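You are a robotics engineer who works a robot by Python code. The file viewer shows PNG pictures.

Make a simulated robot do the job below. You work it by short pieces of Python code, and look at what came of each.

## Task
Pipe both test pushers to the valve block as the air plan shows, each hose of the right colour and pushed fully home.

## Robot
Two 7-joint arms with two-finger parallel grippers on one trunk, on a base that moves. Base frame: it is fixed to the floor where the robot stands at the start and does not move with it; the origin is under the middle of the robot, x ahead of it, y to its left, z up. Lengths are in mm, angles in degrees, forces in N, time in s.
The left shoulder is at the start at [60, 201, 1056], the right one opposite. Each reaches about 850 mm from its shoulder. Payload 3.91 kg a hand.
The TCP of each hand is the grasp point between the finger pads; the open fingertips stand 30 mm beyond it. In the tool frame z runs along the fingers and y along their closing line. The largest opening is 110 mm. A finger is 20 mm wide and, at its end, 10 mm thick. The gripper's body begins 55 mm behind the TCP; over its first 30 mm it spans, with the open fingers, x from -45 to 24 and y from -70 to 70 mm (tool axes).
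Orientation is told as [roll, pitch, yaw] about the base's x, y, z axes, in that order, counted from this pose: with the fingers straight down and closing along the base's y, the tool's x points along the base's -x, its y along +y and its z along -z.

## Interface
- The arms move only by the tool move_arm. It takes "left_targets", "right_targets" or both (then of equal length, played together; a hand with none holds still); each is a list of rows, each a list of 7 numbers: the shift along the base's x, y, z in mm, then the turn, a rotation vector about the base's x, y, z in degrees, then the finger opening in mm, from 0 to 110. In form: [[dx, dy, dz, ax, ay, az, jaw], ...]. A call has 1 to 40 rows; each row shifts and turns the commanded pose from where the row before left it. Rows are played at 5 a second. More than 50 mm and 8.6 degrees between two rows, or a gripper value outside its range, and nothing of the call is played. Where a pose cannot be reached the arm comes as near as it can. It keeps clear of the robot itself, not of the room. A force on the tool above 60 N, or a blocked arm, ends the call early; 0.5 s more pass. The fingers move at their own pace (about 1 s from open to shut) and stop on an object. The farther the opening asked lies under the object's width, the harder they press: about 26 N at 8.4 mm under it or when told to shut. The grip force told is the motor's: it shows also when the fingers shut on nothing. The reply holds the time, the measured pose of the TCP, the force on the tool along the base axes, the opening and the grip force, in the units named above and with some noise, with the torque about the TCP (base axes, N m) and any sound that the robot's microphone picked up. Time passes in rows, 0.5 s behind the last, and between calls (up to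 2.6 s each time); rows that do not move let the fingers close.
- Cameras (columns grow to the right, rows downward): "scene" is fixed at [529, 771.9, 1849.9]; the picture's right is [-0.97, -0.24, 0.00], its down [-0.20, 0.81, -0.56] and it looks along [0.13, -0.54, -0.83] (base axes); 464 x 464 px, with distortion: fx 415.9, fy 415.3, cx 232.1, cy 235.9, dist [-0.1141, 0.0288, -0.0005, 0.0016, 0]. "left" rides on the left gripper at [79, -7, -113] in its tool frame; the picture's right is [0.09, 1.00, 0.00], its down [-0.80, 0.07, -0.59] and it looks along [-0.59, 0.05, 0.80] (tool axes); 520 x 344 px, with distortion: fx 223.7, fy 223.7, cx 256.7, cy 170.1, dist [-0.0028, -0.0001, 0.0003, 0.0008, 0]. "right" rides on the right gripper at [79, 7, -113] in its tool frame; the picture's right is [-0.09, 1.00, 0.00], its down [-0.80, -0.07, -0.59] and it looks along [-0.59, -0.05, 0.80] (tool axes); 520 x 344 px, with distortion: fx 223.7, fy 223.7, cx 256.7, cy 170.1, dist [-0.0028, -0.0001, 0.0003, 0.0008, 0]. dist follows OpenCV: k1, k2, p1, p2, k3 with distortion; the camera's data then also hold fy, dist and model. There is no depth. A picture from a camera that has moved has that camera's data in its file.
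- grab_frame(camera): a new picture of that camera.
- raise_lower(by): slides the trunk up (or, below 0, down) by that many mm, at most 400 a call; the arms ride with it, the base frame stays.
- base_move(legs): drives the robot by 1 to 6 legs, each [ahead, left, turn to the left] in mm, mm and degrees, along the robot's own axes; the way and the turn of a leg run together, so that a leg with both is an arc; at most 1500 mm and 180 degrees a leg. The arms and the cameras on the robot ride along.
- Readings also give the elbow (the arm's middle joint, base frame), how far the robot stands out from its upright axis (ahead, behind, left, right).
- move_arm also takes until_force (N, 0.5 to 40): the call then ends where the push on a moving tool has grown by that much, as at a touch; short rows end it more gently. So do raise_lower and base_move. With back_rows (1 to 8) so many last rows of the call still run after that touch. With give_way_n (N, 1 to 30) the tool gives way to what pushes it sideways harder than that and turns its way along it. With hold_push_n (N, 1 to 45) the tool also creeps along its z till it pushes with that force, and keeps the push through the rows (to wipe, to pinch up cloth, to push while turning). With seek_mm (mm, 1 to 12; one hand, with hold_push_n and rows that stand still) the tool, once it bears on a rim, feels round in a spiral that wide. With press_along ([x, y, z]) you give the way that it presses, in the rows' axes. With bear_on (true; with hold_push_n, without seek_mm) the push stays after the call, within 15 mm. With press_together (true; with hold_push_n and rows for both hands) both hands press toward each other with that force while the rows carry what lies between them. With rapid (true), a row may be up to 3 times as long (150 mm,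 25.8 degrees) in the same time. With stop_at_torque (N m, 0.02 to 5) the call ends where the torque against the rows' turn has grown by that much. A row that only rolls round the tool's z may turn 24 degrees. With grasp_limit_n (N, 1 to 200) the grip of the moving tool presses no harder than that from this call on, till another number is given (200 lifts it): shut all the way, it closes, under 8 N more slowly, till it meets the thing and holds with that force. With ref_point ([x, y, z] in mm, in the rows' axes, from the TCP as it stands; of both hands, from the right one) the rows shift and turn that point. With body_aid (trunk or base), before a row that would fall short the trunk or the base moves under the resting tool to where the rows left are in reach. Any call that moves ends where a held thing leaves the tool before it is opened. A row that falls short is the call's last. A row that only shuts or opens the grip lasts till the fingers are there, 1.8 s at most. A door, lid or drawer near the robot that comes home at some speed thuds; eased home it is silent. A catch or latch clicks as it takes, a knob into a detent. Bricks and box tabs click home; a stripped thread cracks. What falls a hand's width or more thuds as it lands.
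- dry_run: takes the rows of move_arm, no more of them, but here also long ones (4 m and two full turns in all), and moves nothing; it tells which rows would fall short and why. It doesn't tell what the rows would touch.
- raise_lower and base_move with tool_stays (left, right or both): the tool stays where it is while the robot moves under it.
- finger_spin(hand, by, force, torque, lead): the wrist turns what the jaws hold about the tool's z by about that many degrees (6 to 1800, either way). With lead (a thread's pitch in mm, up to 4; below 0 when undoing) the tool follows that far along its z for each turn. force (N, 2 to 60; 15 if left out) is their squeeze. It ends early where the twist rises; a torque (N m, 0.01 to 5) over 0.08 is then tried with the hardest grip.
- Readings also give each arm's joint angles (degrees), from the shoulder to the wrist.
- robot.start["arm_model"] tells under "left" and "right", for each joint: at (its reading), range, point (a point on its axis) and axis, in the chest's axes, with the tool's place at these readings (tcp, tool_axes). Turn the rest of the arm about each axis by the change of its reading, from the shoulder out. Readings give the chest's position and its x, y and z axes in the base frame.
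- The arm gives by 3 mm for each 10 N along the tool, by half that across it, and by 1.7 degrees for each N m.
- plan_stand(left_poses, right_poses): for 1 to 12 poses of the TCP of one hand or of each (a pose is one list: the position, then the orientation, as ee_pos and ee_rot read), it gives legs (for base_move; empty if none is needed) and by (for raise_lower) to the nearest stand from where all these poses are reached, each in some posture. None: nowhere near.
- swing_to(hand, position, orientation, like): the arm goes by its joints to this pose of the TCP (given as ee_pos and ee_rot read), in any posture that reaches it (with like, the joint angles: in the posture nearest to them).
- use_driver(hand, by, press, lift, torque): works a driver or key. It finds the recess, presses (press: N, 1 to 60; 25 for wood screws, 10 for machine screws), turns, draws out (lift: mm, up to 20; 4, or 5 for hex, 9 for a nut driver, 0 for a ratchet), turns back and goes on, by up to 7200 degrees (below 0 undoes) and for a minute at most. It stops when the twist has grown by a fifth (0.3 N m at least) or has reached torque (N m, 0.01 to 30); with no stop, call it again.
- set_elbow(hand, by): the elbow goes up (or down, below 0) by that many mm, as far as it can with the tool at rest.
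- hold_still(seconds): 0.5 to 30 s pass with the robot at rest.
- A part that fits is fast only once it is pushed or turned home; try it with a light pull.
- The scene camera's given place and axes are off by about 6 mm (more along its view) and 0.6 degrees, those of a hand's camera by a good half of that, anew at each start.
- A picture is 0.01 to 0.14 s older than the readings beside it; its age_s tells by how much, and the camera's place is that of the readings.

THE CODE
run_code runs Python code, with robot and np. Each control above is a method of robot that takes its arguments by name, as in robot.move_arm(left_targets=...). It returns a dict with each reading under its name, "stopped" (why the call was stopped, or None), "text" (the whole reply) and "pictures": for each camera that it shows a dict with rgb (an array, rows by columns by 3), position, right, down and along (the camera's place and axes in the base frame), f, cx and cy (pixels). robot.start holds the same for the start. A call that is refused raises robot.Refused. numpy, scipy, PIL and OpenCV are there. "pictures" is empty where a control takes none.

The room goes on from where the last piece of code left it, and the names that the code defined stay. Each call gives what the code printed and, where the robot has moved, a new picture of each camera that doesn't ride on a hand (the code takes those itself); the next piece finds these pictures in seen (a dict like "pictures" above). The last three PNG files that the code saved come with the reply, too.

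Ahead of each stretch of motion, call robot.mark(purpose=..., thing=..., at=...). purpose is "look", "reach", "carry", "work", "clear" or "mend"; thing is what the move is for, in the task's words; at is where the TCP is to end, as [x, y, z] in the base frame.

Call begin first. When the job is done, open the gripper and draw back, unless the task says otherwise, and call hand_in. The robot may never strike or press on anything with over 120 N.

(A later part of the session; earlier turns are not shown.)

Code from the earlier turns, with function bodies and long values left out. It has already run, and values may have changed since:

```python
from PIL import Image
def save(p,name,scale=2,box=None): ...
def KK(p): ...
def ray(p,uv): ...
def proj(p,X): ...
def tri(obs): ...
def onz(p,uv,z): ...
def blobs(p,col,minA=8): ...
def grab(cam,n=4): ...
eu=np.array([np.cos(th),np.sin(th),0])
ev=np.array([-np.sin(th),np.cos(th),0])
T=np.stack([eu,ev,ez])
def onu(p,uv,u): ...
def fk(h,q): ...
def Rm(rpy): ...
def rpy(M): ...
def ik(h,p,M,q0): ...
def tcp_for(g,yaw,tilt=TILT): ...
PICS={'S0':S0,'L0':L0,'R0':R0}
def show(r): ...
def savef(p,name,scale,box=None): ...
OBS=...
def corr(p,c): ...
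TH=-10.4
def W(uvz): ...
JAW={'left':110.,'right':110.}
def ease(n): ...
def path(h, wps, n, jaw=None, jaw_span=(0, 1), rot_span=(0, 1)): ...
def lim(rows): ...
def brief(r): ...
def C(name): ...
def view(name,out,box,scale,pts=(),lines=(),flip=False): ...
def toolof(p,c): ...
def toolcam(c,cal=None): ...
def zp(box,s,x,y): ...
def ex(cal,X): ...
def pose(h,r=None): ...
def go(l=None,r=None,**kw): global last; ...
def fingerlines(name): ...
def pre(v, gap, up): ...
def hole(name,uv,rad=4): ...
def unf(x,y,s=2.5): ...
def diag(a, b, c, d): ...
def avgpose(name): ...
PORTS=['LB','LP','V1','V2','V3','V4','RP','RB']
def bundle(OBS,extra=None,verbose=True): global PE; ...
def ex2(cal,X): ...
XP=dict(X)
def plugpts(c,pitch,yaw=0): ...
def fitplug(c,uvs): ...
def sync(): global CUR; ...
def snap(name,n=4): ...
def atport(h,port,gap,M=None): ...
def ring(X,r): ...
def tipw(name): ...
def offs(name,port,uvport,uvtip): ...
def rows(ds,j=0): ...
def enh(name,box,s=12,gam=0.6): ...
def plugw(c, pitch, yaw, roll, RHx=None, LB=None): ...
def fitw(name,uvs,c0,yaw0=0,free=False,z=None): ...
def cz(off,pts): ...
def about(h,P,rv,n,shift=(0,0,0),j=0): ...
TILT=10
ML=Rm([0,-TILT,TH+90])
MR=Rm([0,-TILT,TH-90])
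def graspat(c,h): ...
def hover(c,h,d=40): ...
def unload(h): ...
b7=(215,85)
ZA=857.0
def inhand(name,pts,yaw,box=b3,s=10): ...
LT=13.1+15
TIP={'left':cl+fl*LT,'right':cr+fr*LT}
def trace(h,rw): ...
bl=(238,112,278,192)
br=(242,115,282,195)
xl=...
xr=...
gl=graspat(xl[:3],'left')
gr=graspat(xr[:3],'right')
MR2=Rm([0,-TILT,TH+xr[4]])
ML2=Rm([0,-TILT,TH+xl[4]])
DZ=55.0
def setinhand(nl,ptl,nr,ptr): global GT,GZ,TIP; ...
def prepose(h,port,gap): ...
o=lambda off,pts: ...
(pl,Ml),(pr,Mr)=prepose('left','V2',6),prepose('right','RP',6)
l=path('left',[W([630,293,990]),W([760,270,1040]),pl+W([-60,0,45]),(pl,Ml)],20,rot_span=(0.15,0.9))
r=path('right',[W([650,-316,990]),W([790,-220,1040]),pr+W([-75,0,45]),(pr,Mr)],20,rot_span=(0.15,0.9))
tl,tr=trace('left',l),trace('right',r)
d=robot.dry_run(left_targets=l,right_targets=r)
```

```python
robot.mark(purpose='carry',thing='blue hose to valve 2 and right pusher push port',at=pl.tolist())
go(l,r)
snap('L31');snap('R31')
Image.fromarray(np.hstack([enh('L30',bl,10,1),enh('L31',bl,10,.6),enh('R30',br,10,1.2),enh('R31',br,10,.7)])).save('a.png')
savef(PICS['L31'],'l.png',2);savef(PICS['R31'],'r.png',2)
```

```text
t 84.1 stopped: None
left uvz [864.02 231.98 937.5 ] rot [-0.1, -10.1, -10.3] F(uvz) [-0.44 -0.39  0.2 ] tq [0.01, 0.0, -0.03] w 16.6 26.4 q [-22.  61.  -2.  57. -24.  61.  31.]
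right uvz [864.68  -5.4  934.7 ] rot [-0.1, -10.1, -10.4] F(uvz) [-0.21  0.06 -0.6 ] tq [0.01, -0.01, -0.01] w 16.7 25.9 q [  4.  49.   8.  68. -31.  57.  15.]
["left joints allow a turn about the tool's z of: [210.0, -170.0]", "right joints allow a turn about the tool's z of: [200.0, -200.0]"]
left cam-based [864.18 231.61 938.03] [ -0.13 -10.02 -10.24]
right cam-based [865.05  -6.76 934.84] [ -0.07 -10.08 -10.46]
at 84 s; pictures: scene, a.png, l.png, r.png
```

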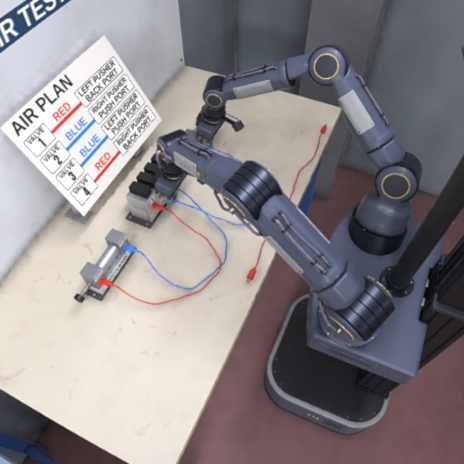

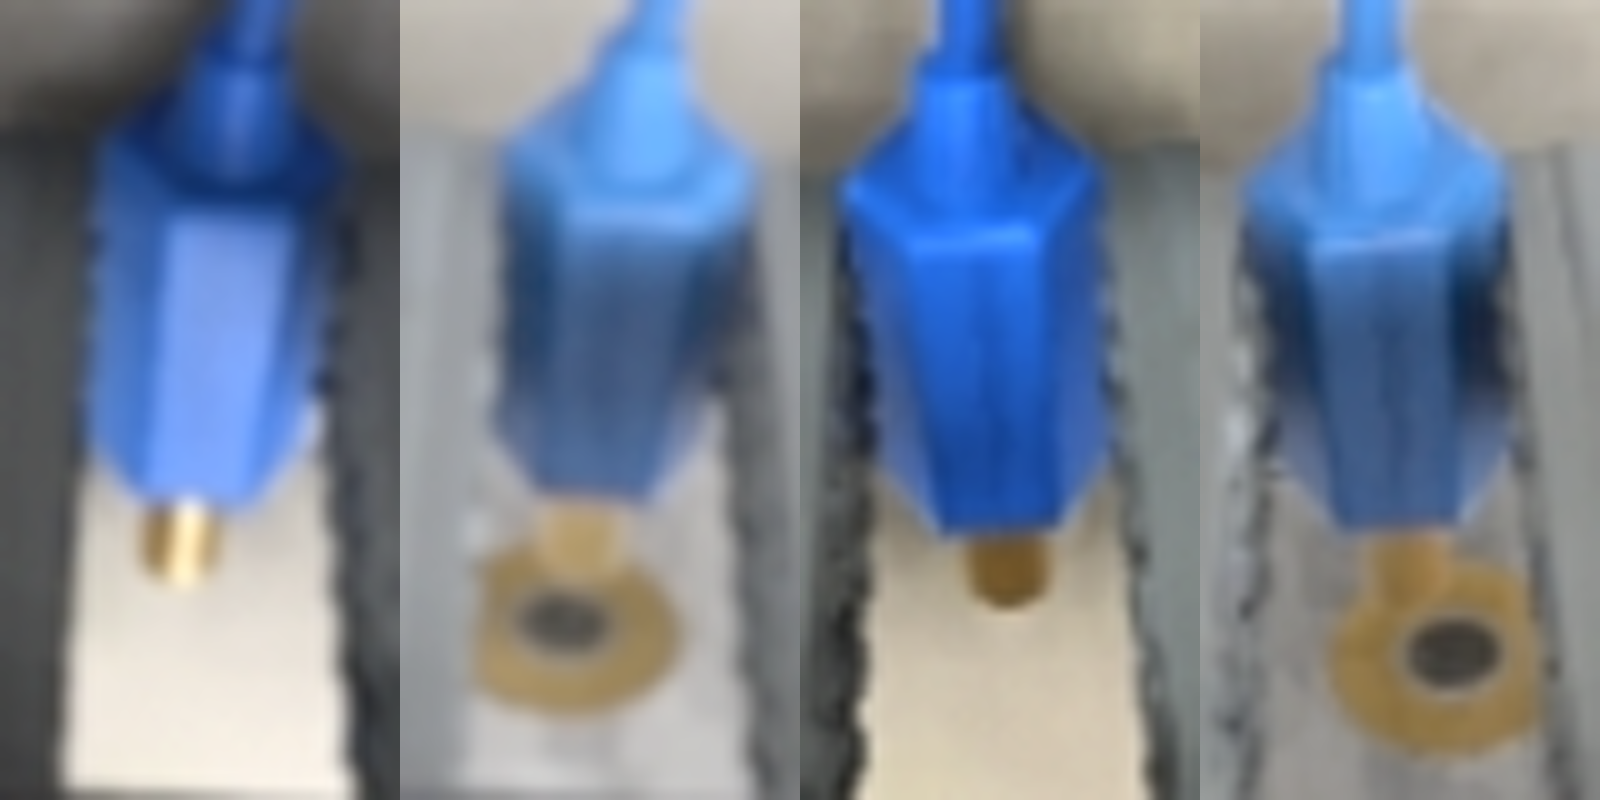

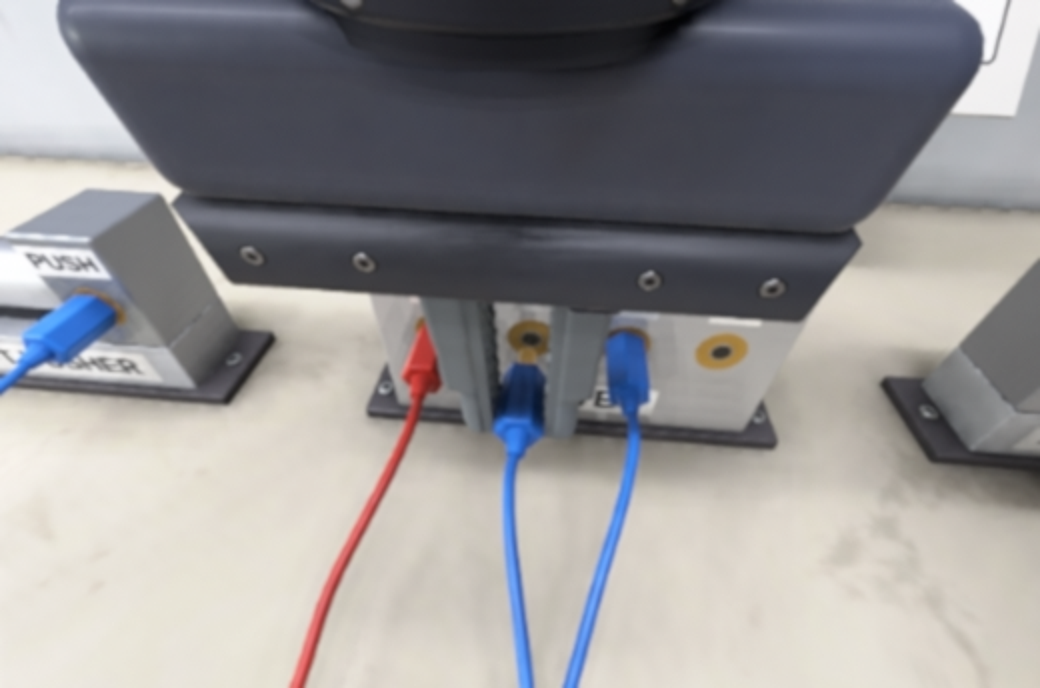

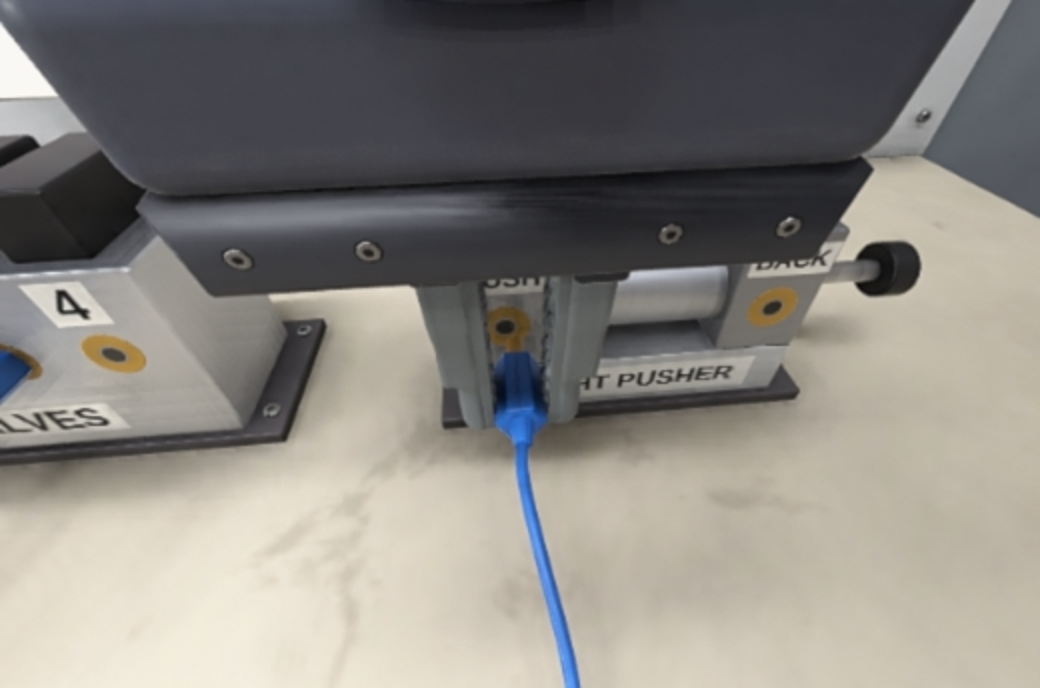

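```python
OBS['V2']['L31']=zp(bl,10,163,622);OBS['V4']['L31']=hole('L31',unf(721,351,2),5)
OBS['RP']['R31']=zp(br,10,254,654);OBS['RB']['R31']=hole('R31',unf(772,307,2),5);OBS['V4']['R31']=hole('R31',unf(114,354,2),5)
cal,X=bundle(OBS,ex2,verbose=False)
for n in PORTS:print(n,T@X[n]);XP[n]=X[n]
CAL={k:v.copy() for k,v in cal.items()}
for n,port,a,b in(('L31','V2',zp(bl,10,163,622),zp(bl,10,181,556)),('R31','RP',zp(br,10,254,654),zp(br,10,209,578))):
    print(n,offs(n,port,a,b),offs(n,port,a,proj(C(n),tipw(n))[0]),T@(XP[port]-tipw(n)))
```

```text
LB [906.36 540.94 909.74]
LP [906.84 426.09 909.73]
V1 [906.81 270.45 909.99]
V2 [906.77 230.45 910.  ]
V3 [906.72 190.45 910.02]
V4 [906.66 150.44 910.04]
RP [907.3   -4.47 910.08]
RB [ 907.71 -119.42  910.09]
L31 [ 8.44 -0.83 -0.2 ] [ 8.44 -0.76 -1.14] [ 8.44 -1.13 -1.36]
R31 [7.75 3.16 1.78] [7.75 2.95 0.75] [7.75 2.36 1.7 ]
at 84 s; pictures: none, as the robot has not moved
```

```python
robot.mark(purpose='work',thing='blue hose plugs up to valve 2 and right pusher push port',at=W([868,231.2,938.7]).tolist())
go(rows([[2,-0.3,0.3]]*2),rows([[1.7,1.55,1.4]]*2))
snap('L32');snap('R32')
Image.fromarray(np.hstack([enh('L32',bl,10,.6),enh('R32',br,10,.7)])).save('a.png')
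```

```text
t 85.0 stopped: None
left uvz [868.02 230.68 938.3 ] rot [-0.1, -10.0, -10.3] F(uvz) [-0.63 -0.42  0.3 ] tq [0.01, 0.0, 0.02] w 16.6 25.5 q [-22.  62.  -2.  55. -24.  62.  30.]
right uvz [868.64  -3.15 940.3 ] rot [0.0, -10.1, -10.4] F(uvz) [0.08 0.12 0.  ] tq [0.02, -0.03, 0.0] w 16.7 25.6 q [  3.  49.   8.  66. -31.  58.  15.]
["left joints allow a turn about the tool's z of: [210.0, -170.0]", "right joints allow a turn about the tool's z of: [200.0, -200.0]"]
left cam-based [867.81 231.04 937.99] [ -0.1  -10.   -10.23]
right cam-based [868.45  -3.8  939.26] [  0.01 -10.12 -10.48]
at 85 s; pictures: scene, a.png
```

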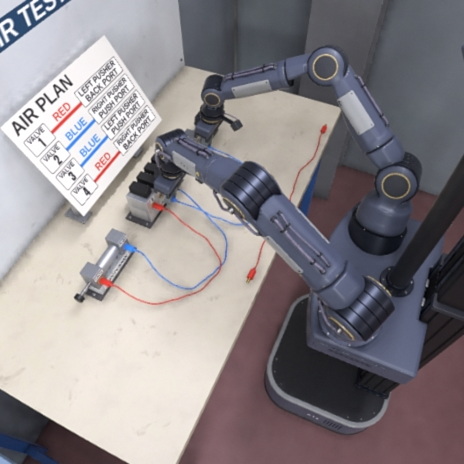

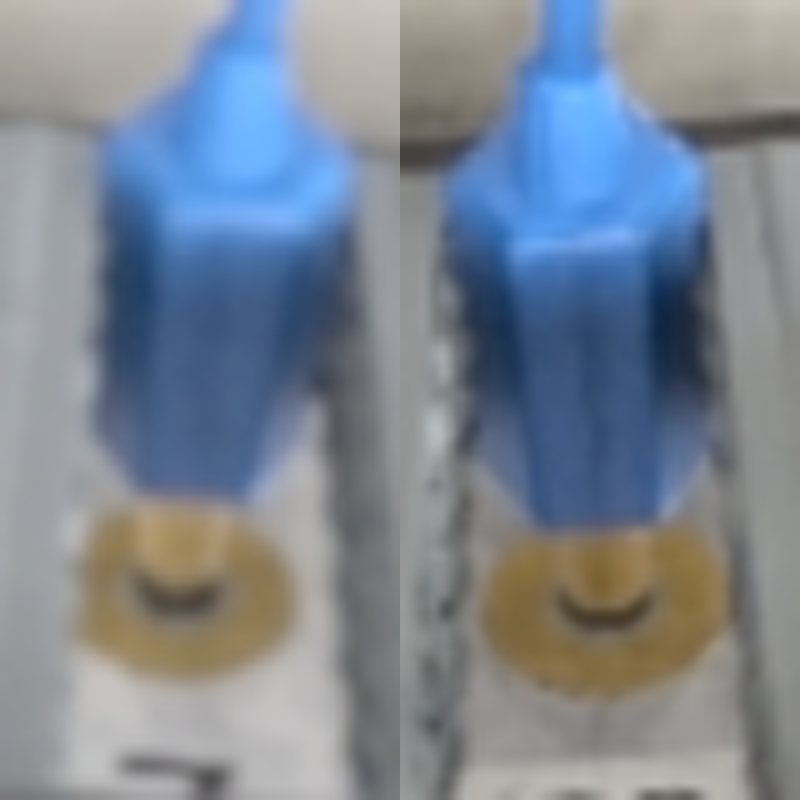

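```python
def one(h,rw,**kw):return go(rw,None,**kw) if h=='left' else go(None,rw,**kw)
def insert(h,what,trim=(0,0)):
    p0=T@pose(h)[0]
    robot.mark(purpose='work',thing=what,at=W([885,p0[1],p0[2]]).tolist())
    res=one(h,rows([[0,trim[0],trim[1]]]+[[0,0,0]]*6),hold_push_n=9,press_along=eu.tolist())
    F=T@np.array(res[h+'_ft_force']);p1=T@pose(h)[0]
    if p1[0]<875 or np.hypot(F[1],F[2])>6:print('HALT: not in yet');return False
    res=one(h,rows([[0,F[1]*0.3,F[2]*0.35+0.6]]+[[0,0,0]]*10),hold_push_n=18,press_along=eu.tolist())
    if 'snap' not in res['text']:print('HALT: no snap');return False
    snap(h[0].upper()+'h')
    p2=T@pose(h)[0]
    robot.mark(purpose='work',thing='pull test: '+what,at=W(p2-[1,0,0]).tolist())
    res=one(h,rows([[-2.45,0,-0.3]]*4+[[0,0,0]]*2))
    snap(h[0].upper()+'p')
    F=T@np.array(res[h+'_ft_force']);print('PULL',F,'moved',T@pose(h)[0]-p2)
    return F[0]>3
ok=insert('left','blue hose plug into valve 2',(0,0.4))
if ok:ok=insert('right','blue hose plug into right pusher push port',(0,-0.5))
snap('L33');snap('R33')
Image.fromarray(np.hstack([enh('L32',bl,10,.6),enh('L33',bl,10,.6),enh('R32',br,10,.7),enh('R33',br,10,.7)])).save('a.png')
```

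```text
t 86.6 stopped: None
left uvz [878.68 231.32 937.8 ] rot [-0.1, -9.6, -10.2] F(uvz) [-2.53  1.06 -0.8 ] tq [0.02, 0.07, 0.06] w 16.6 25.7 q [-21.  64.  -1.  51. -23.  64.  29.]
right uvz [868.42  -3.08 940.3 ] rot [-0.1, -10.1, -10.4] F(uvz) [0.55 0.31 0.5 ] tq [0.01, -0.02, -0.01] w 16.7 26.0 q [  3.  49.   8.  66. -31.  58.  15.]
["left joints allow a turn about the tool's z of: [210.0, -160.0]"]
left cam-based [878.56 231.21 937.38] [ -0.05  -9.64 -10.19]
right cam-based [868.23  -3.7  939.22] [ -0.05 -10.12 -10.49]
t 88.9 stopped: None
left uvz [886.85 232.21 936.9 ] rot [0.0, -8.8, -10.3] F(uvz) [-17.94   3.01  -0.1 ] tq [0.12, 0.28, 0.08] w 16.6 26.2 q [-20.  67.  -1.  45. -23.  68.  27.]
right uvz [867.13  -2.1  939.  ] rot [-0.1, -10.1, -10.4] F(uvz) [ 0.21 -0.57 -0.8 ] tq [-0.01, 0.03, -0.02] w 16.7 26.0 q [  3.  49.   8.  66. -31.  58.  15.]
["left joints allow a turn about the tool's z of: [210.0, -160.0]", 'heard: snap']
left cam-based [887.02 231.59 937.67] [  0.05  -8.82 -10.23]
right cam-based [867.57  -2.77 939.62] [ -0.1  -10.12 -10.5 ]
t 90.4 stopped: None
left uvz [886.5  231.33 936.7 ] rot [-0.1, -10.4, -10.2] F(uvz) [ 7.05 -0.74 -3.8 ] tq [-0.03, -0.1, -0.02] w 16.6 26.1 q [-21.  65.  -1.  49. -23.  64.  28.]
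right uvz [868.96  -2.68 938.8 ] rot [0.0, -10.1, -10.4] F(uvz) [ 0.06  0.21 -0.3 ] tq [-0.01, -0.02, 0.01] w 16.7 26.0 q [  3.  49.   8.  67. -31.  58.  15.]
["left joints allow a turn about the tool's z of: [210.0, -160.0]"]
left cam-based [886.76 230.52 936.83] [ -0.12 -10.35 -10.18]
right cam-based [869.04  -3.63 938.64] [ -0.02 -10.07 -10.49]
PULL [ 7.05 -0.74 -3.8 ] moved [-0.26 -1.07 -0.84]
t 92.3 stopped: None
left uvz [886.39 231.41 936.7 ] rot [-0.2, -10.4, -10.2] F(uvz) [ 8.45 -1.19 -3.4 ] tq [-0.05, -0.14, -0.01] w 16.6 26.0 q [-21.  65.  -1.  49. -23.  64.  28.]
right uvz [878.44  -2.26 936.7 ] rot [-0.1, -9.7, -10.4] F(uvz) [-3.28  1.23 -1.8 ] tq [0.02, 0.11, 0.01] w 16.7 26.0 q [  3.  51.   8.  63. -31.  60.  14.]
["right joints allow a turn about the tool's z of: [190.0, -200.0]"]
left cam-based [886.64 230.56 936.83] [ -0.22 -10.35 -10.17]
right cam-based [878.51  -3.02 936.74] [ -0.1   -9.67 -10.41]
t 94.7 stopped: None
left uvz [886.09 231.36 936.7 ] rot [-0.2, -10.4, -10.2] F(uvz) [ 9.34  0.09 -5.  ] tq [-0.03, -0.1, 0.0] w 16.6 25.5 q [-21.  65.  -1.  49. -23.  64.  28.]
right uvz [887.19  -3.4  937.9 ] rot [-0.2, -8.9, -10.4] F(uvz) [-17.46  -0.15   1.2 ] tq [0.0, 0.34, 0.06] w 16.7 26.4 q [  3.  53.   8.  58. -30.  63.  13.]
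["right joints allow a turn about the tool's z of: [190.0, -190.0]", 'heard: snap']
left cam-based [886.33 230.55 936.83] [ -0.22 -10.38 -10.17]
right cam-based [887.61  -3.81 937.91] [ -0.19  -8.92 -10.47]
t 96.0 stopped: None
left uvz [886.19 231.38 936.8 ] rot [-0.2, -10.1, -10.2] F(uvz) [ 6.74 -0.7  -2.4 ] tq [-0.05, -0.07, 0.01] w 16.6 26.0 q [-21.  65.  -1.  50. -23.  64.  28.]
right uvz [886.01  -3.62 936.7 ] rot [-0.3, -10.3, -10.6] F(uvz) [ 6.18 -1.   -0.7 ] tq [-0.06, -0.04, 0.0] w 16.7 25.9 q [  3.  52.   8.  61. -31.  60.  14.]
["right joints allow a turn about the tool's z of: [190.0, -200.0]"]
left cam-based [885.89 230.92 938.1 ] [ -0.19 -10.15 -10.15]
right cam-based [886.59  -4.56 936.39] [ -0.29 -10.31 -10.56]
PULL [ 6.18 -1.   -0.7 ] moved [-1.02 -0.75 -1.52]
at 96 s; pictures: scene, a.png
```

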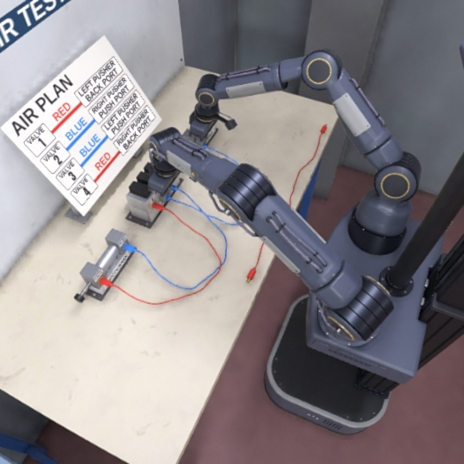

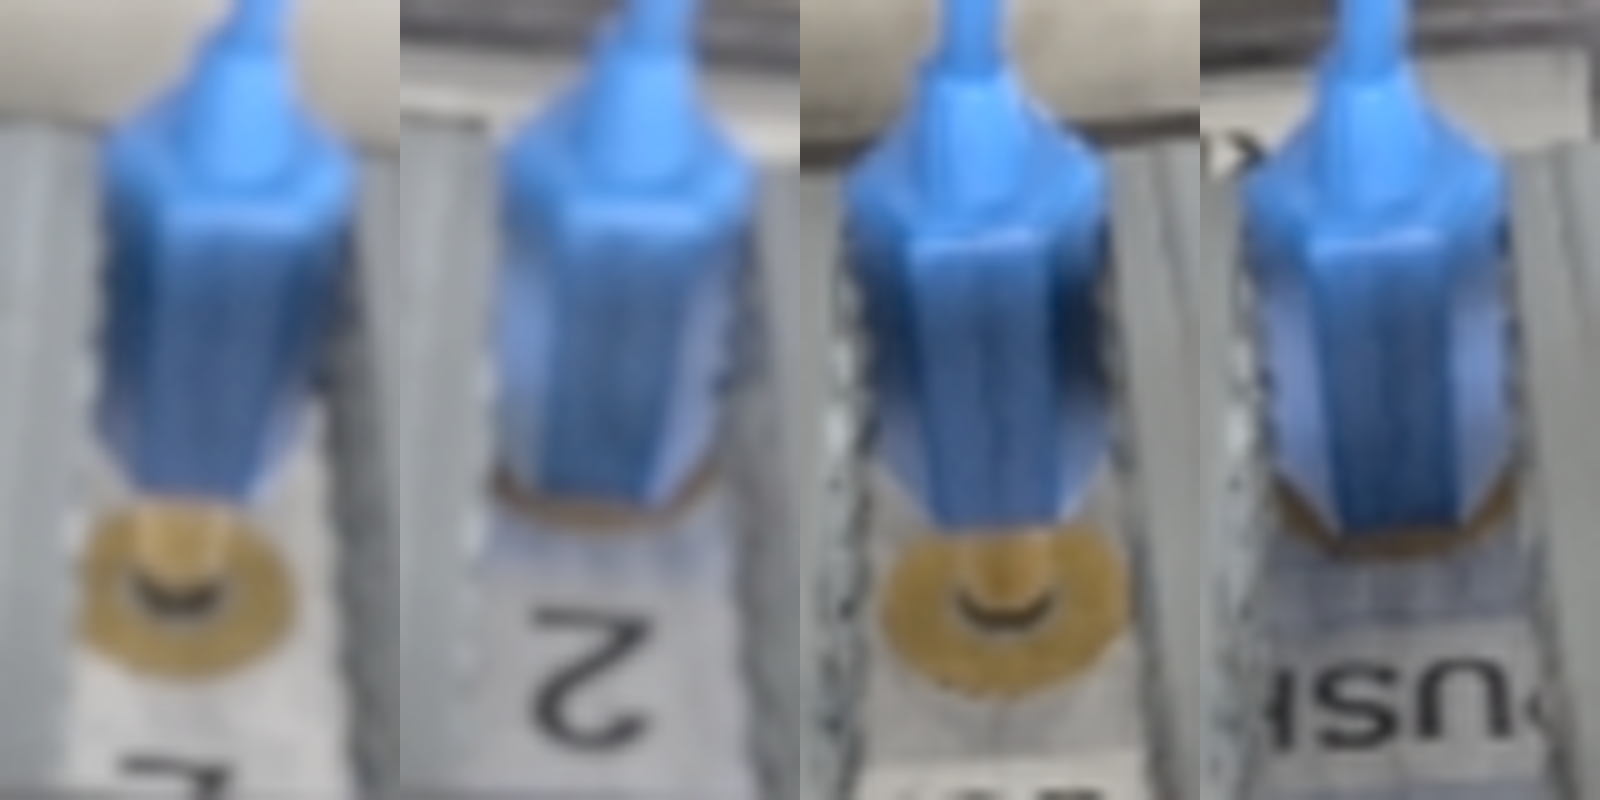

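```python
unload('left');unload('right')
pl=hover(XP['r1b']+ev*2,'left');pr=hover(XP['r1a'],'right')
JAW['left']=25;JAW['right']=28
p,M=pose('left');l=[[0,0,0,0,0,0,25]]+path('left',[p-M[:,2]*130,W([680,290,1060]),pl-ML[:,2]*70,(pl,ML)],19,32,jaw_span=(0.3,0.7),rot_span=(0.12,0.95))
p,M=pose('right');r=[[0,0,0,0,0,0,28]]+path('right',[p-M[:,2]*130,W([680,-200,1060]),pr-MR[:,2]*70,(pr,MR)],19,32,jaw_span=(0.3,0.7),rot_span=(0.12,0.95))
tl,tr=trace('left',l),trace('right',r)
print(np.c_[tl,tr,np.linalg.norm(tl-tr,axis=1)].round()[::2])
print(lim(l),lim(r));d=robot.dry_run(left_targets=l,right_targets=r);print(d['text'])
if 'every row' in d['text']:
    robot.mark(purpose='reach',thing='second red hose (both plugs)',at=pl.tolist())
    go(l,r);print(T@pl,T@pr)
    snap('L34');snap('R34')
    Image.fromarray(np.vstack([PICS['L34']['rgb'][::-1,::-1],PICS['R34']['rgb'][::-1,::-1]])).resize((780,1032),Image.BICUBIC).save('a.png')
    view('L34','l.png',(215,85,315,165),12,[XP['r1b']],fingerlines('L34'))
    view('R34','r.png',(215,85,315,165),12,[XP['r1a']],fingerlines('R34'))
```

```text
[[ 883.  231.  939.  884.   -4.  937.  235.]
 [ 876.  232.  963.  875.   -8.  966.  241.]
 [ 855.  237.  995.  849.  -29.  999.  266.]
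 [ 816.  248. 1021.  809.  -65. 1021.  313.]
 [ 764.  262. 1032.  761. -109. 1031.  371.]
 [ 709.  277. 1029.  709. -156. 1029.  434.]
 [ 657.  292. 1015.  659. -202. 1016.  493.]
 [ 613.  304.  991.  615. -241.  995.  545.]
 [ 582.  314.  961.  581. -270.  966.  584.]
 [ 570.  321.  932.  565. -287.  934.  607.]]
(np.float64(28.7), np.float64(7.4)) (np.float64(35.0), np.float64(7.4))
every row is in reach
t 102.1 stopped: None
left uvz [567.63 320.74 918.8 ] rot [0.0, -10.0, 79.3] F(uvz) [-0.17  0.38  0.2 ] tq [0.01, -0.02, 0.01] w 31.7 0.1 q [-50.  32. -27. 123. -19.  42. 131.]
right uvz [ 558.92 -287.73  923.5 ] rot [0.3, -9.8, -100.4] F(uvz) [ 0.02 -0.1   0.2 ] tq [-0.01, -0.01, 0.01] w 31.7 0.0 q [ 23.  16. -21. 108. -26.  39.  65.]
["left joints allow a turn about the tool's z of: [340.0, -110.0]", "right joints allow a turn about the tool's z of: [180.0, -250.0]"]
left cam-based [568.06 321.31 919.77] [-0.03 -9.9  79.23]
right cam-based [ 558.65 -288.73  922.78] [   0.26   -9.84 -100.44]
[568.77 322.47 921.19] [ 563.05 -289.76  921.19]
at 102 s; pictures: scene, a.png, l.png, r.png
```

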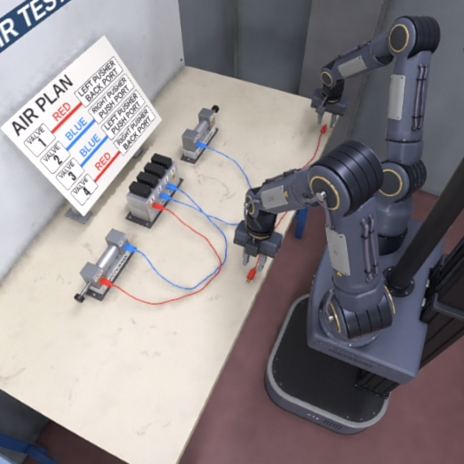

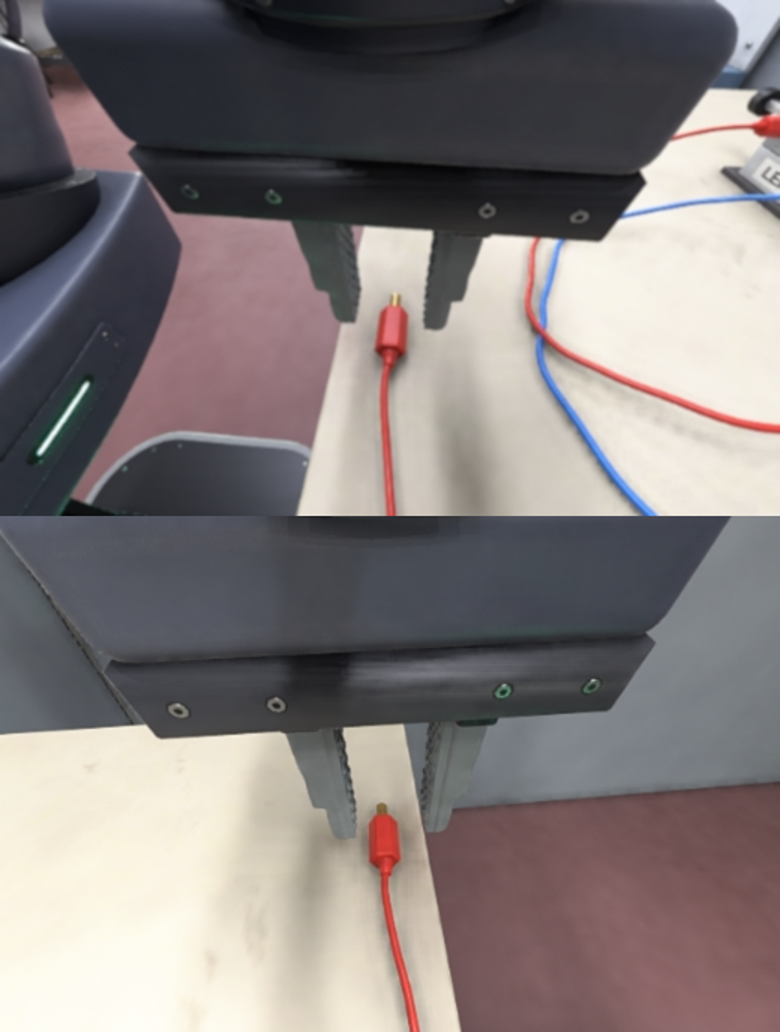

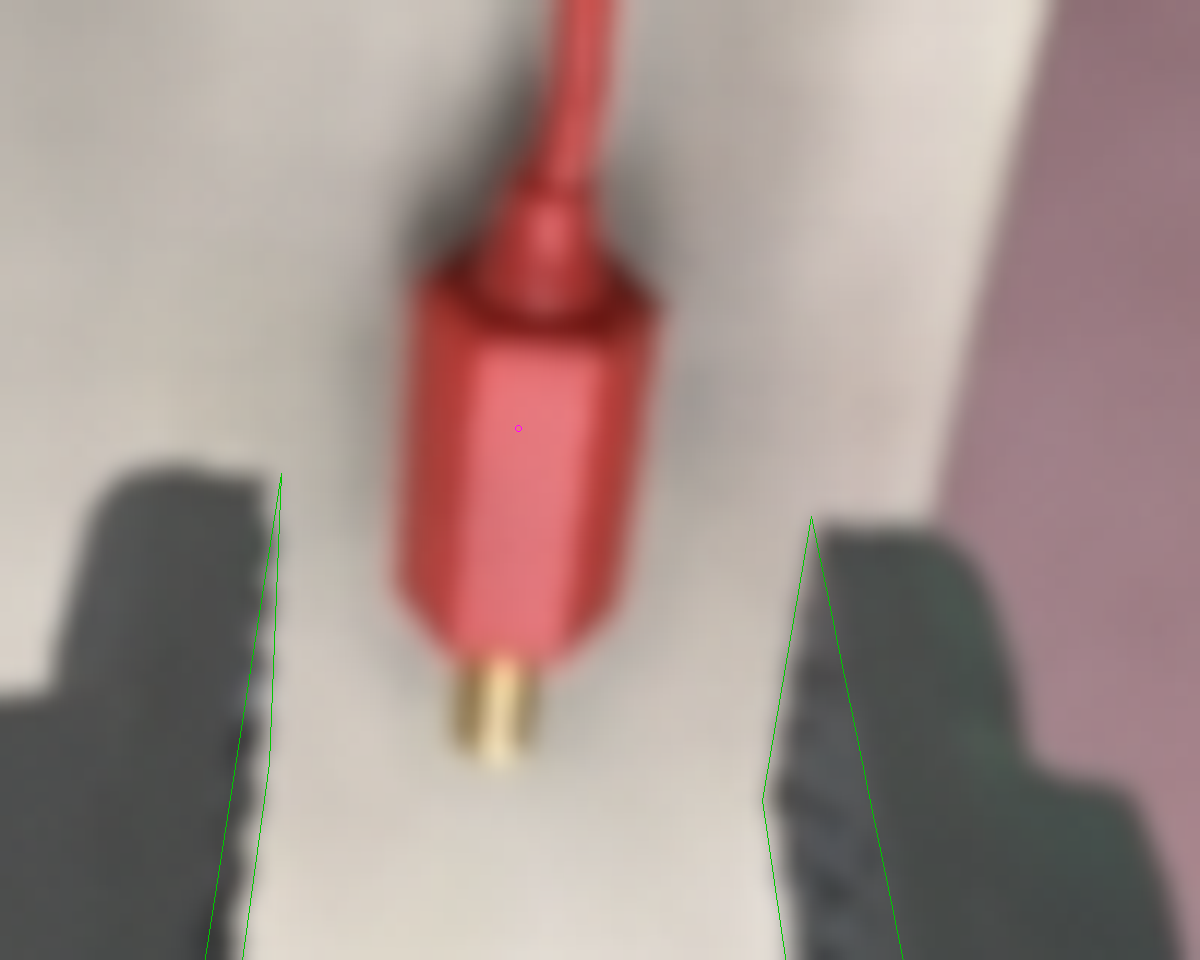

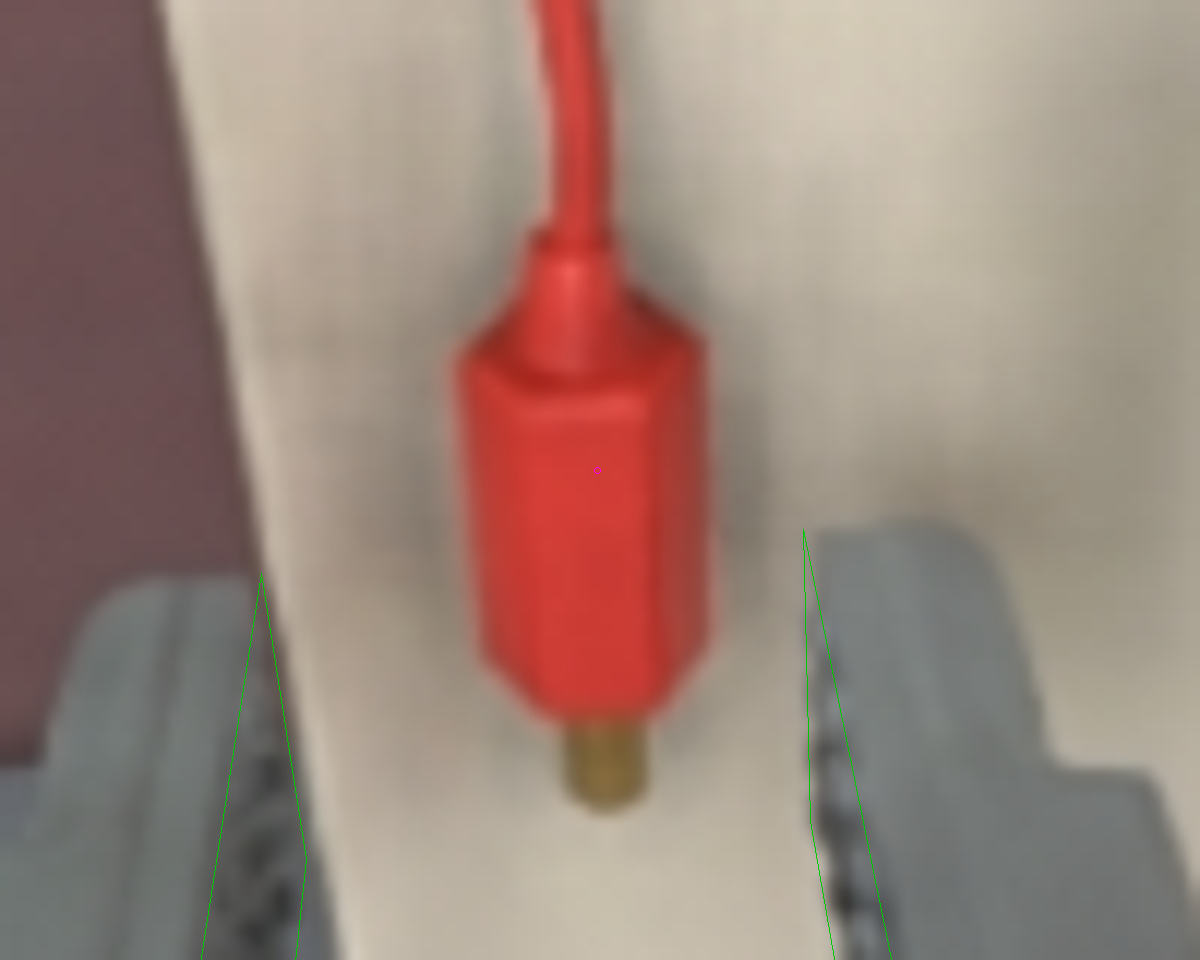

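```python
xl=fitw('L34',[zp(b7,12,*a) for a in[(415,282),(477,338),(608,348),(665,305),(395,585),(447,655),(563,665),(620,605)]],XP['r1b'],90,True,ZA)
xr=fitw('R34',[zp(b7,12,*a) for a in[(455,357),(522,405),(648,397),(708,338),(480,655),(545,720),(655,714),(714,645)]],XP['r1a'],-90,True,ZA)
ZG=881.2
gl=graspat(xl[:3],'left')-eu*1;gr=graspat(xr[:3],'right')-eu*1
MR2=Rm([0,-TILT,TH+xr[4]]);ML2=Rm([0,-TILT,TH+xl[4]])
l=path('left',[gl-ML[:,2]*15,(gl,ML2)],5)+rows([[0,0,0]],32)+rows([[0,0,0]]);r=path('right',[gr-MR[:,2]*15,(gr,MR2)],5)+rows([[0,0,0]],32)+rows([[0,0,0]])
robot.mark(purpose='reach',thing='second red hose (both plugs)',at=gl.tolist())
go(l,r);print(T@gl,T@gr)
snap('L35');snap('R35')
Image.fromarray(np.hstack([enh('L30',bl,10,1),enh('L35',bl,10,1),enh('R30',br,10,1.2),enh('R35',br,10,1.2)])).save('a.png')
```

```text
L34 c [568.27 335.02 857.  ] pitch,yaw,roll [ 0.   89.39 -0.    8.62 26.55] cost 1.8 tip [568.56 362.02 857.  ] tool [-2.71 -0.09 64.2 ]
R34 c [ 562.27 -305.66  857.  ] pitch,yaw,roll [  0.   -91.31   0.02   8.72  27.04] cost 1.9 tip [ 561.65 -332.66  857.  ] tool [-5.44  3.32 67.72]
t 104.2 stopped: None
left uvz [567.29 329.22 881.4 ] rot [-0.1, -9.9, 79.1] F(uvz) [0.55 0.31 0.7 ] tq [0.0, -0.01, 0.0] w 16.6 26.1 q [-48.  39. -27. 125. -19.  34. 131.]
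right uvz [ 564.64 -299.49  880.6 ] rot [0.0, -9.6, -101.4] F(uvz) [ 0.42  0.48 -0.2 ] tq [-0.04, -0.01, 0.03] w 16.8 26.0 q [ 26.  23. -21. 106. -24.  33.  64.]
["left joints allow a turn about the tool's z of: [350.0, -120.0]", "right joints allow a turn about the tool's z of: [180.0, -260.0]"]
left cam-based [567.22 329.01 881.98] [-0.04 -9.91 79.18]
right cam-based [ 564.26 -300.55  879.97] [   0.04   -9.58 -101.45]
[567.27 329.32 881.2 ] [ 561.27 -299.96  881.2 ]
at 104 s; pictures: scene, a.png
```

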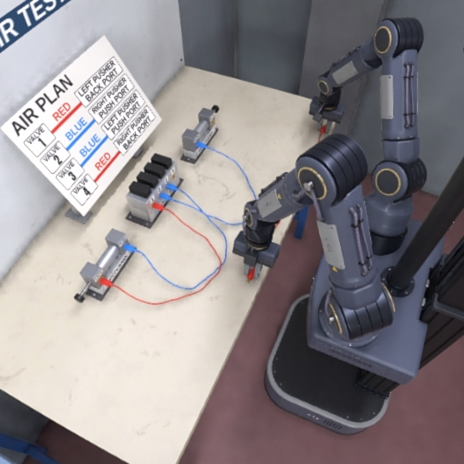

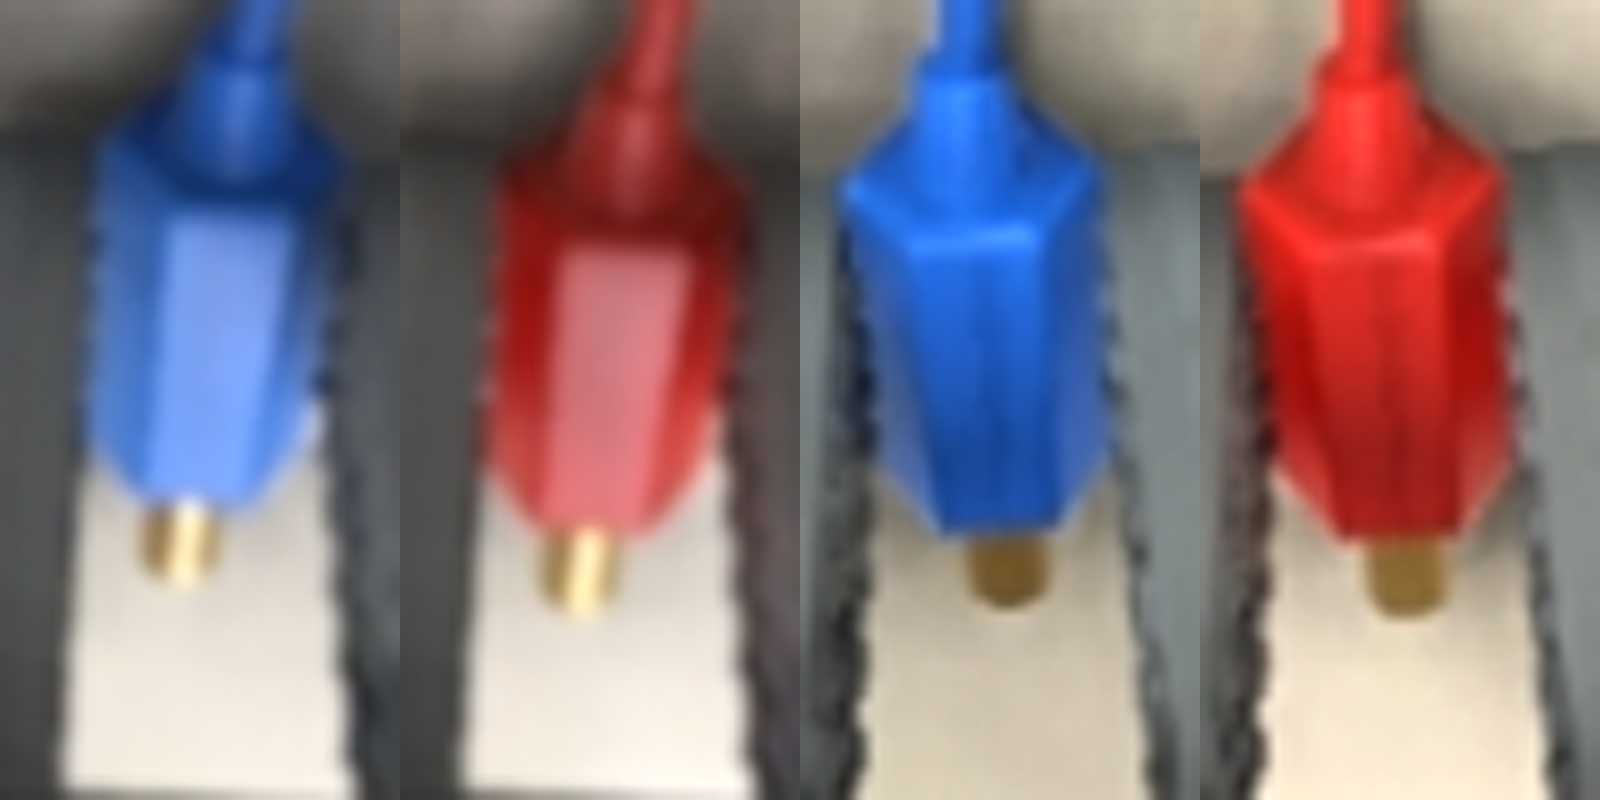

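```python
DZ=54.7
setinhand('L35',o(400,[(497,178),(562,238),(695,250),(752,200),(484,462),(542,530),(653,536),(718,470)]),
          'R35',o(1200,[(1240,190),(1305,248),(1440,238),(1503,170),(1278,472),(1338,543),(1457,535),(1513,460)]))
(pl,Ml),(pr,Mr)=prepose('left','V4',5),prepose('right','RB',5);print(T@pl,T@pr,GZ,GT)
l=path('left',[W([575,325,1000]),W([750,260,1060]),pl+W([-70,-5,50]),(pl,Ml)],21,rot_span=(0.12,0.9))
r=path('right',[W([572,-297,1000]),W([750,-240,1060]),pr+W([-70,0,50]),(pr,Mr)],21,rot_span=(0.12,0.9))
tl,tr=trace('left',l),trace('right',r)
print(np.c_[tl,tr,np.linalg.norm(tl-tr,axis=1)].round()[::2])
print(lim(l),lim(r));d=robot.dry_run(left_targets=l,right_targets=r);print(d['text'])
if 'every row' in d['text']:
    robot.mark(purpose='carry',thing='red hose to valve 4 and right pusher back port',at=pl.tolist())
    go(l,r)
    snap('L36');snap('R36')
    Image.fromarray(np.hstack([enh('L35',bl,10,1),enh('L36',bl,10,.6),enh('R35',br,10,1.2),enh('R36',br,10,.7)])).save('a.png')
    savef(PICS['L36'],'l.png',2);savef(PICS['R36'],'r.png',2)
```

```text
L35 c [567.07 336.64 857.  ] pitch,yaw,roll [ 0.01 90.65 -0.    8.78 26.9 ] cost 6.0 tip [566.76 363.63 857.  ] tool [-3.22  0.23 25.92]
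R35 c [ 564.1  -304.27  857.  ] pitch,yaw,roll [  0.01 -91.73   0.02   8.63  26.56] cost 1.6 tip [ 563.29 -331.26  857.  ] tool [ 0.15 -0.11 23.27]
[863.94 150.43 936.68] [ 868.88 -119.42  934.67] {'left': np.float64(881.9754731039466), 'right': np.float64(879.9720285414742)} {'left': np.float64(-9.909763409169326), 'right': np.float64(-9.583445081896445)}
[[ 568.  329.  892.  565. -300.  890.  629.]
 [ 576.  325.  919.  574. -297.  918.  622.]
 [ 596.  316.  951.  594. -289.  951.  605.]
 [ 628.  299.  980.  628. -273.  980.  572.]
 [ 669.  276. 1000.  669. -249.  999.  525.]
 [ 712.  246. 1008.  714. -220. 1007.  466.]
 [ 753.  214. 1004.  756. -188. 1003.  403.]
 [ 789.  185.  990.  793. -158.  988.  344.]
 [ 820.  163.  970.  825. -135.  968.  299.]
 [ 846.  152.  950.  850. -122.  949.  275.]
 [ 864.  150.  937.  869. -119.  935.  270.]]
(np.float64(26.5), np.float64(7.1)) (np.float64(27.1), np.float64(7.2))
every row is in reach
t 109.0 stopped: None
left uvz [864.1  150.66 934.9 ] rot [0.1, -9.8, -10.3] F(uvz) [-0.29  0.46 -0.3 ] tq [0.03, 0.0, 0.01] w 16.6 26.0 q [-28.  71.   0.  43. -24.  68.  35.]
right uvz [ 868.77 -120.75  936.7 ] rot [0.0, -9.8, -10.8] F(uvz) [-0.35 -0.88 -0.7 ] tq [-0.02, 0.01, 0.0] w 16.8 25.8 q [ 13.  48.   6.  61. -26.  60.  -0.]
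["left joints allow a turn about the tool's z of: [220.0, -150.0]", "right joints allow a turn about the tool's z of: [200.0, -180.0]"]
left cam-based [864.88 149.89 935.18] [  0.09  -9.77 -10.25]
right cam-based [ 868.8  -120.39  936.4 ] [  0.05  -9.82 -10.82]
at 109 s; pictures: scene, a.png, l.png, r.png
```

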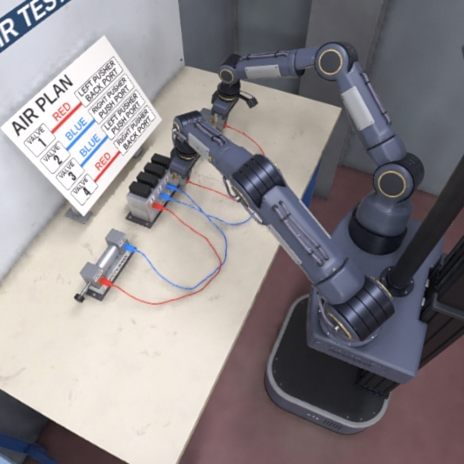

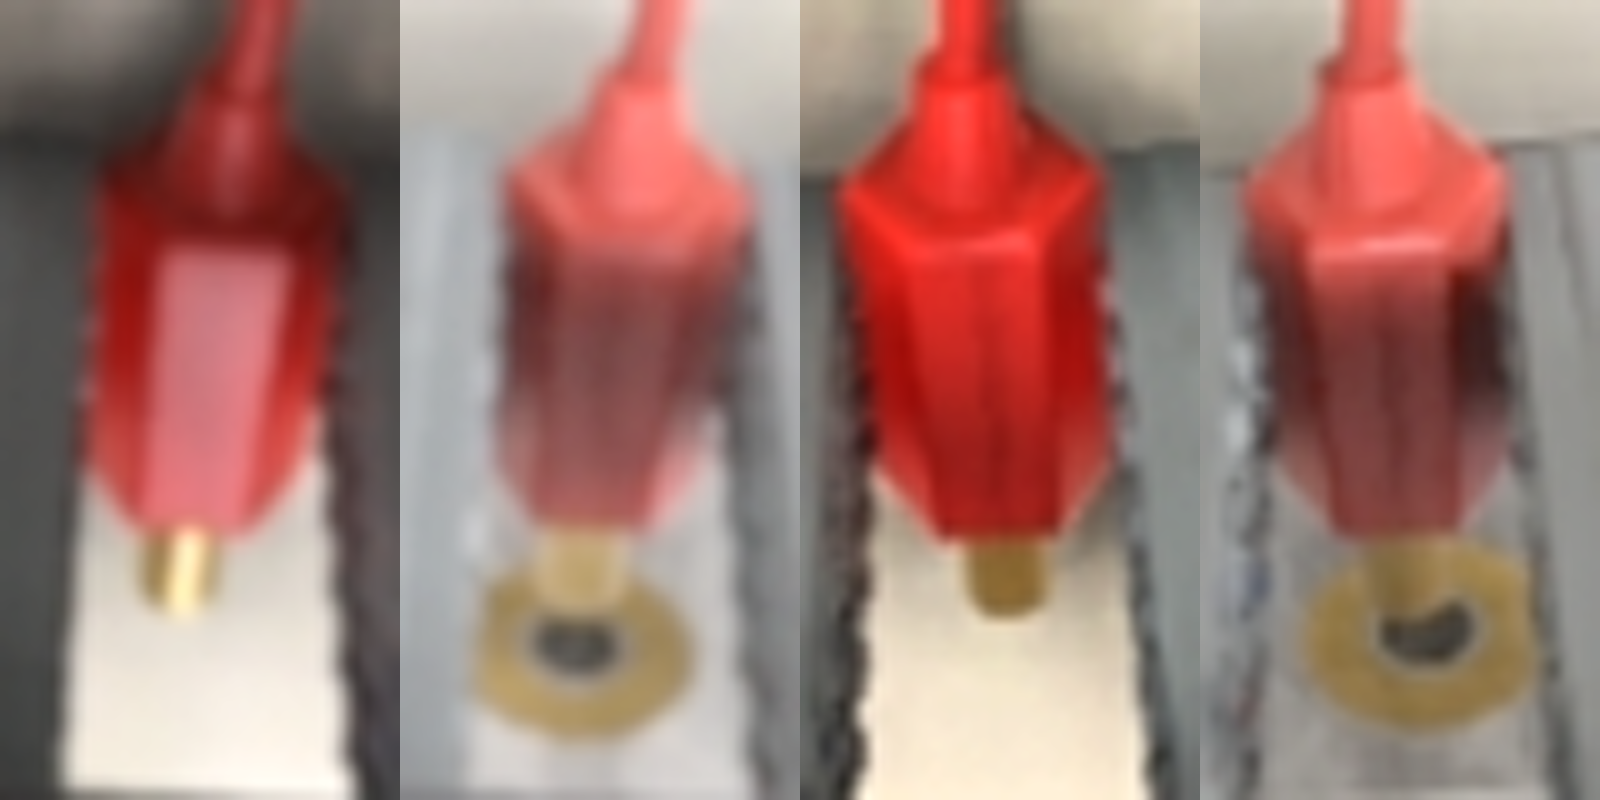

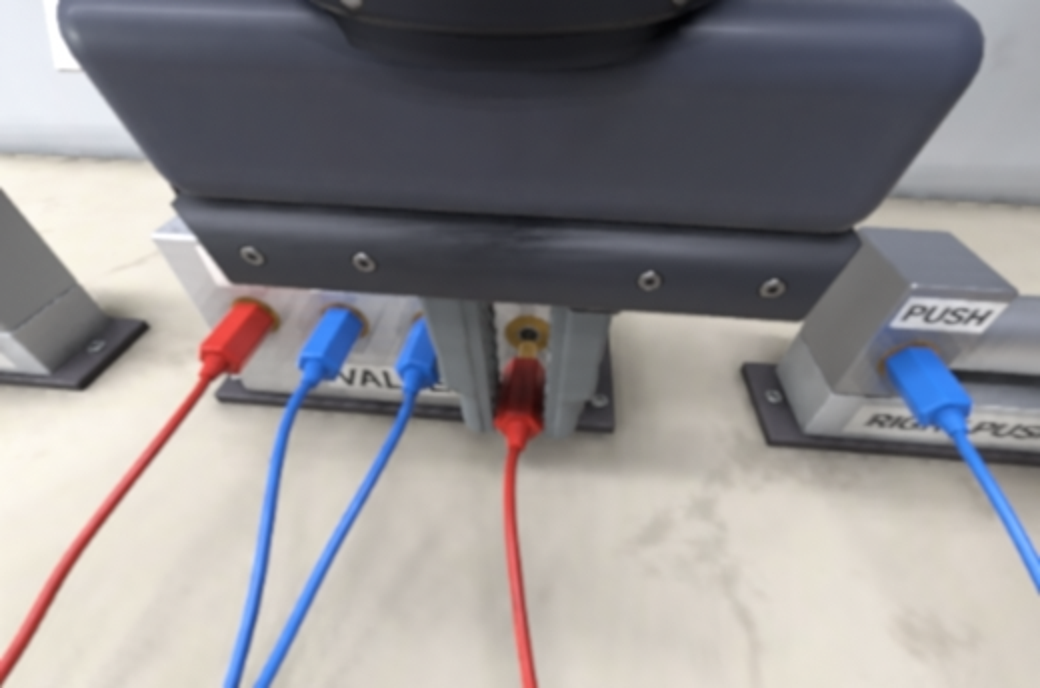

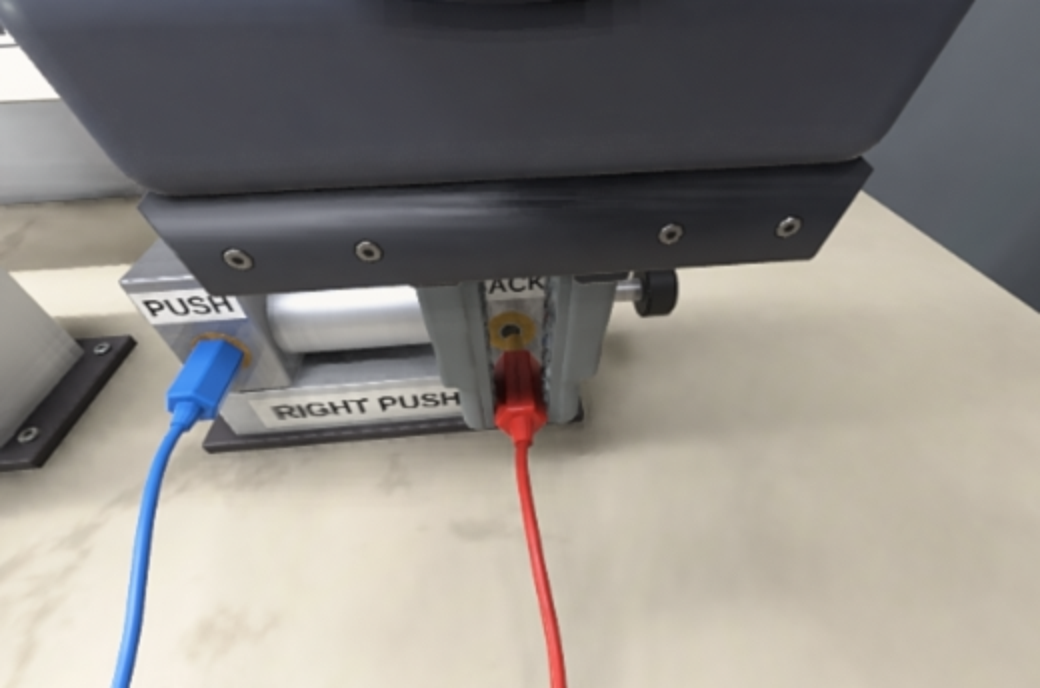

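```python
for n,port,a,b in(('L36','V4',zp(bl,10,177,647),zp(bl,10,181,585)),('R36','RB',zp(br,10,226,634),zp(br,10,206,588))):
    print(n,offs(n,port,a,b),offs(n,port,a,proj(C(n),tipw(n))[0]),T@(XP[port]-tipw(n)))
```

```text
L36 [6.12 0.21 1.4 ] [6.12 0.41 0.46] [ 6.12  0.41 -0.08]
R36 [ 6.99  1.16 -1.18] [ 6.99  0.77 -2.63] [ 6.99  1.18 -3.47]
at 109 s; pictures: none, as the robot has not moved
```

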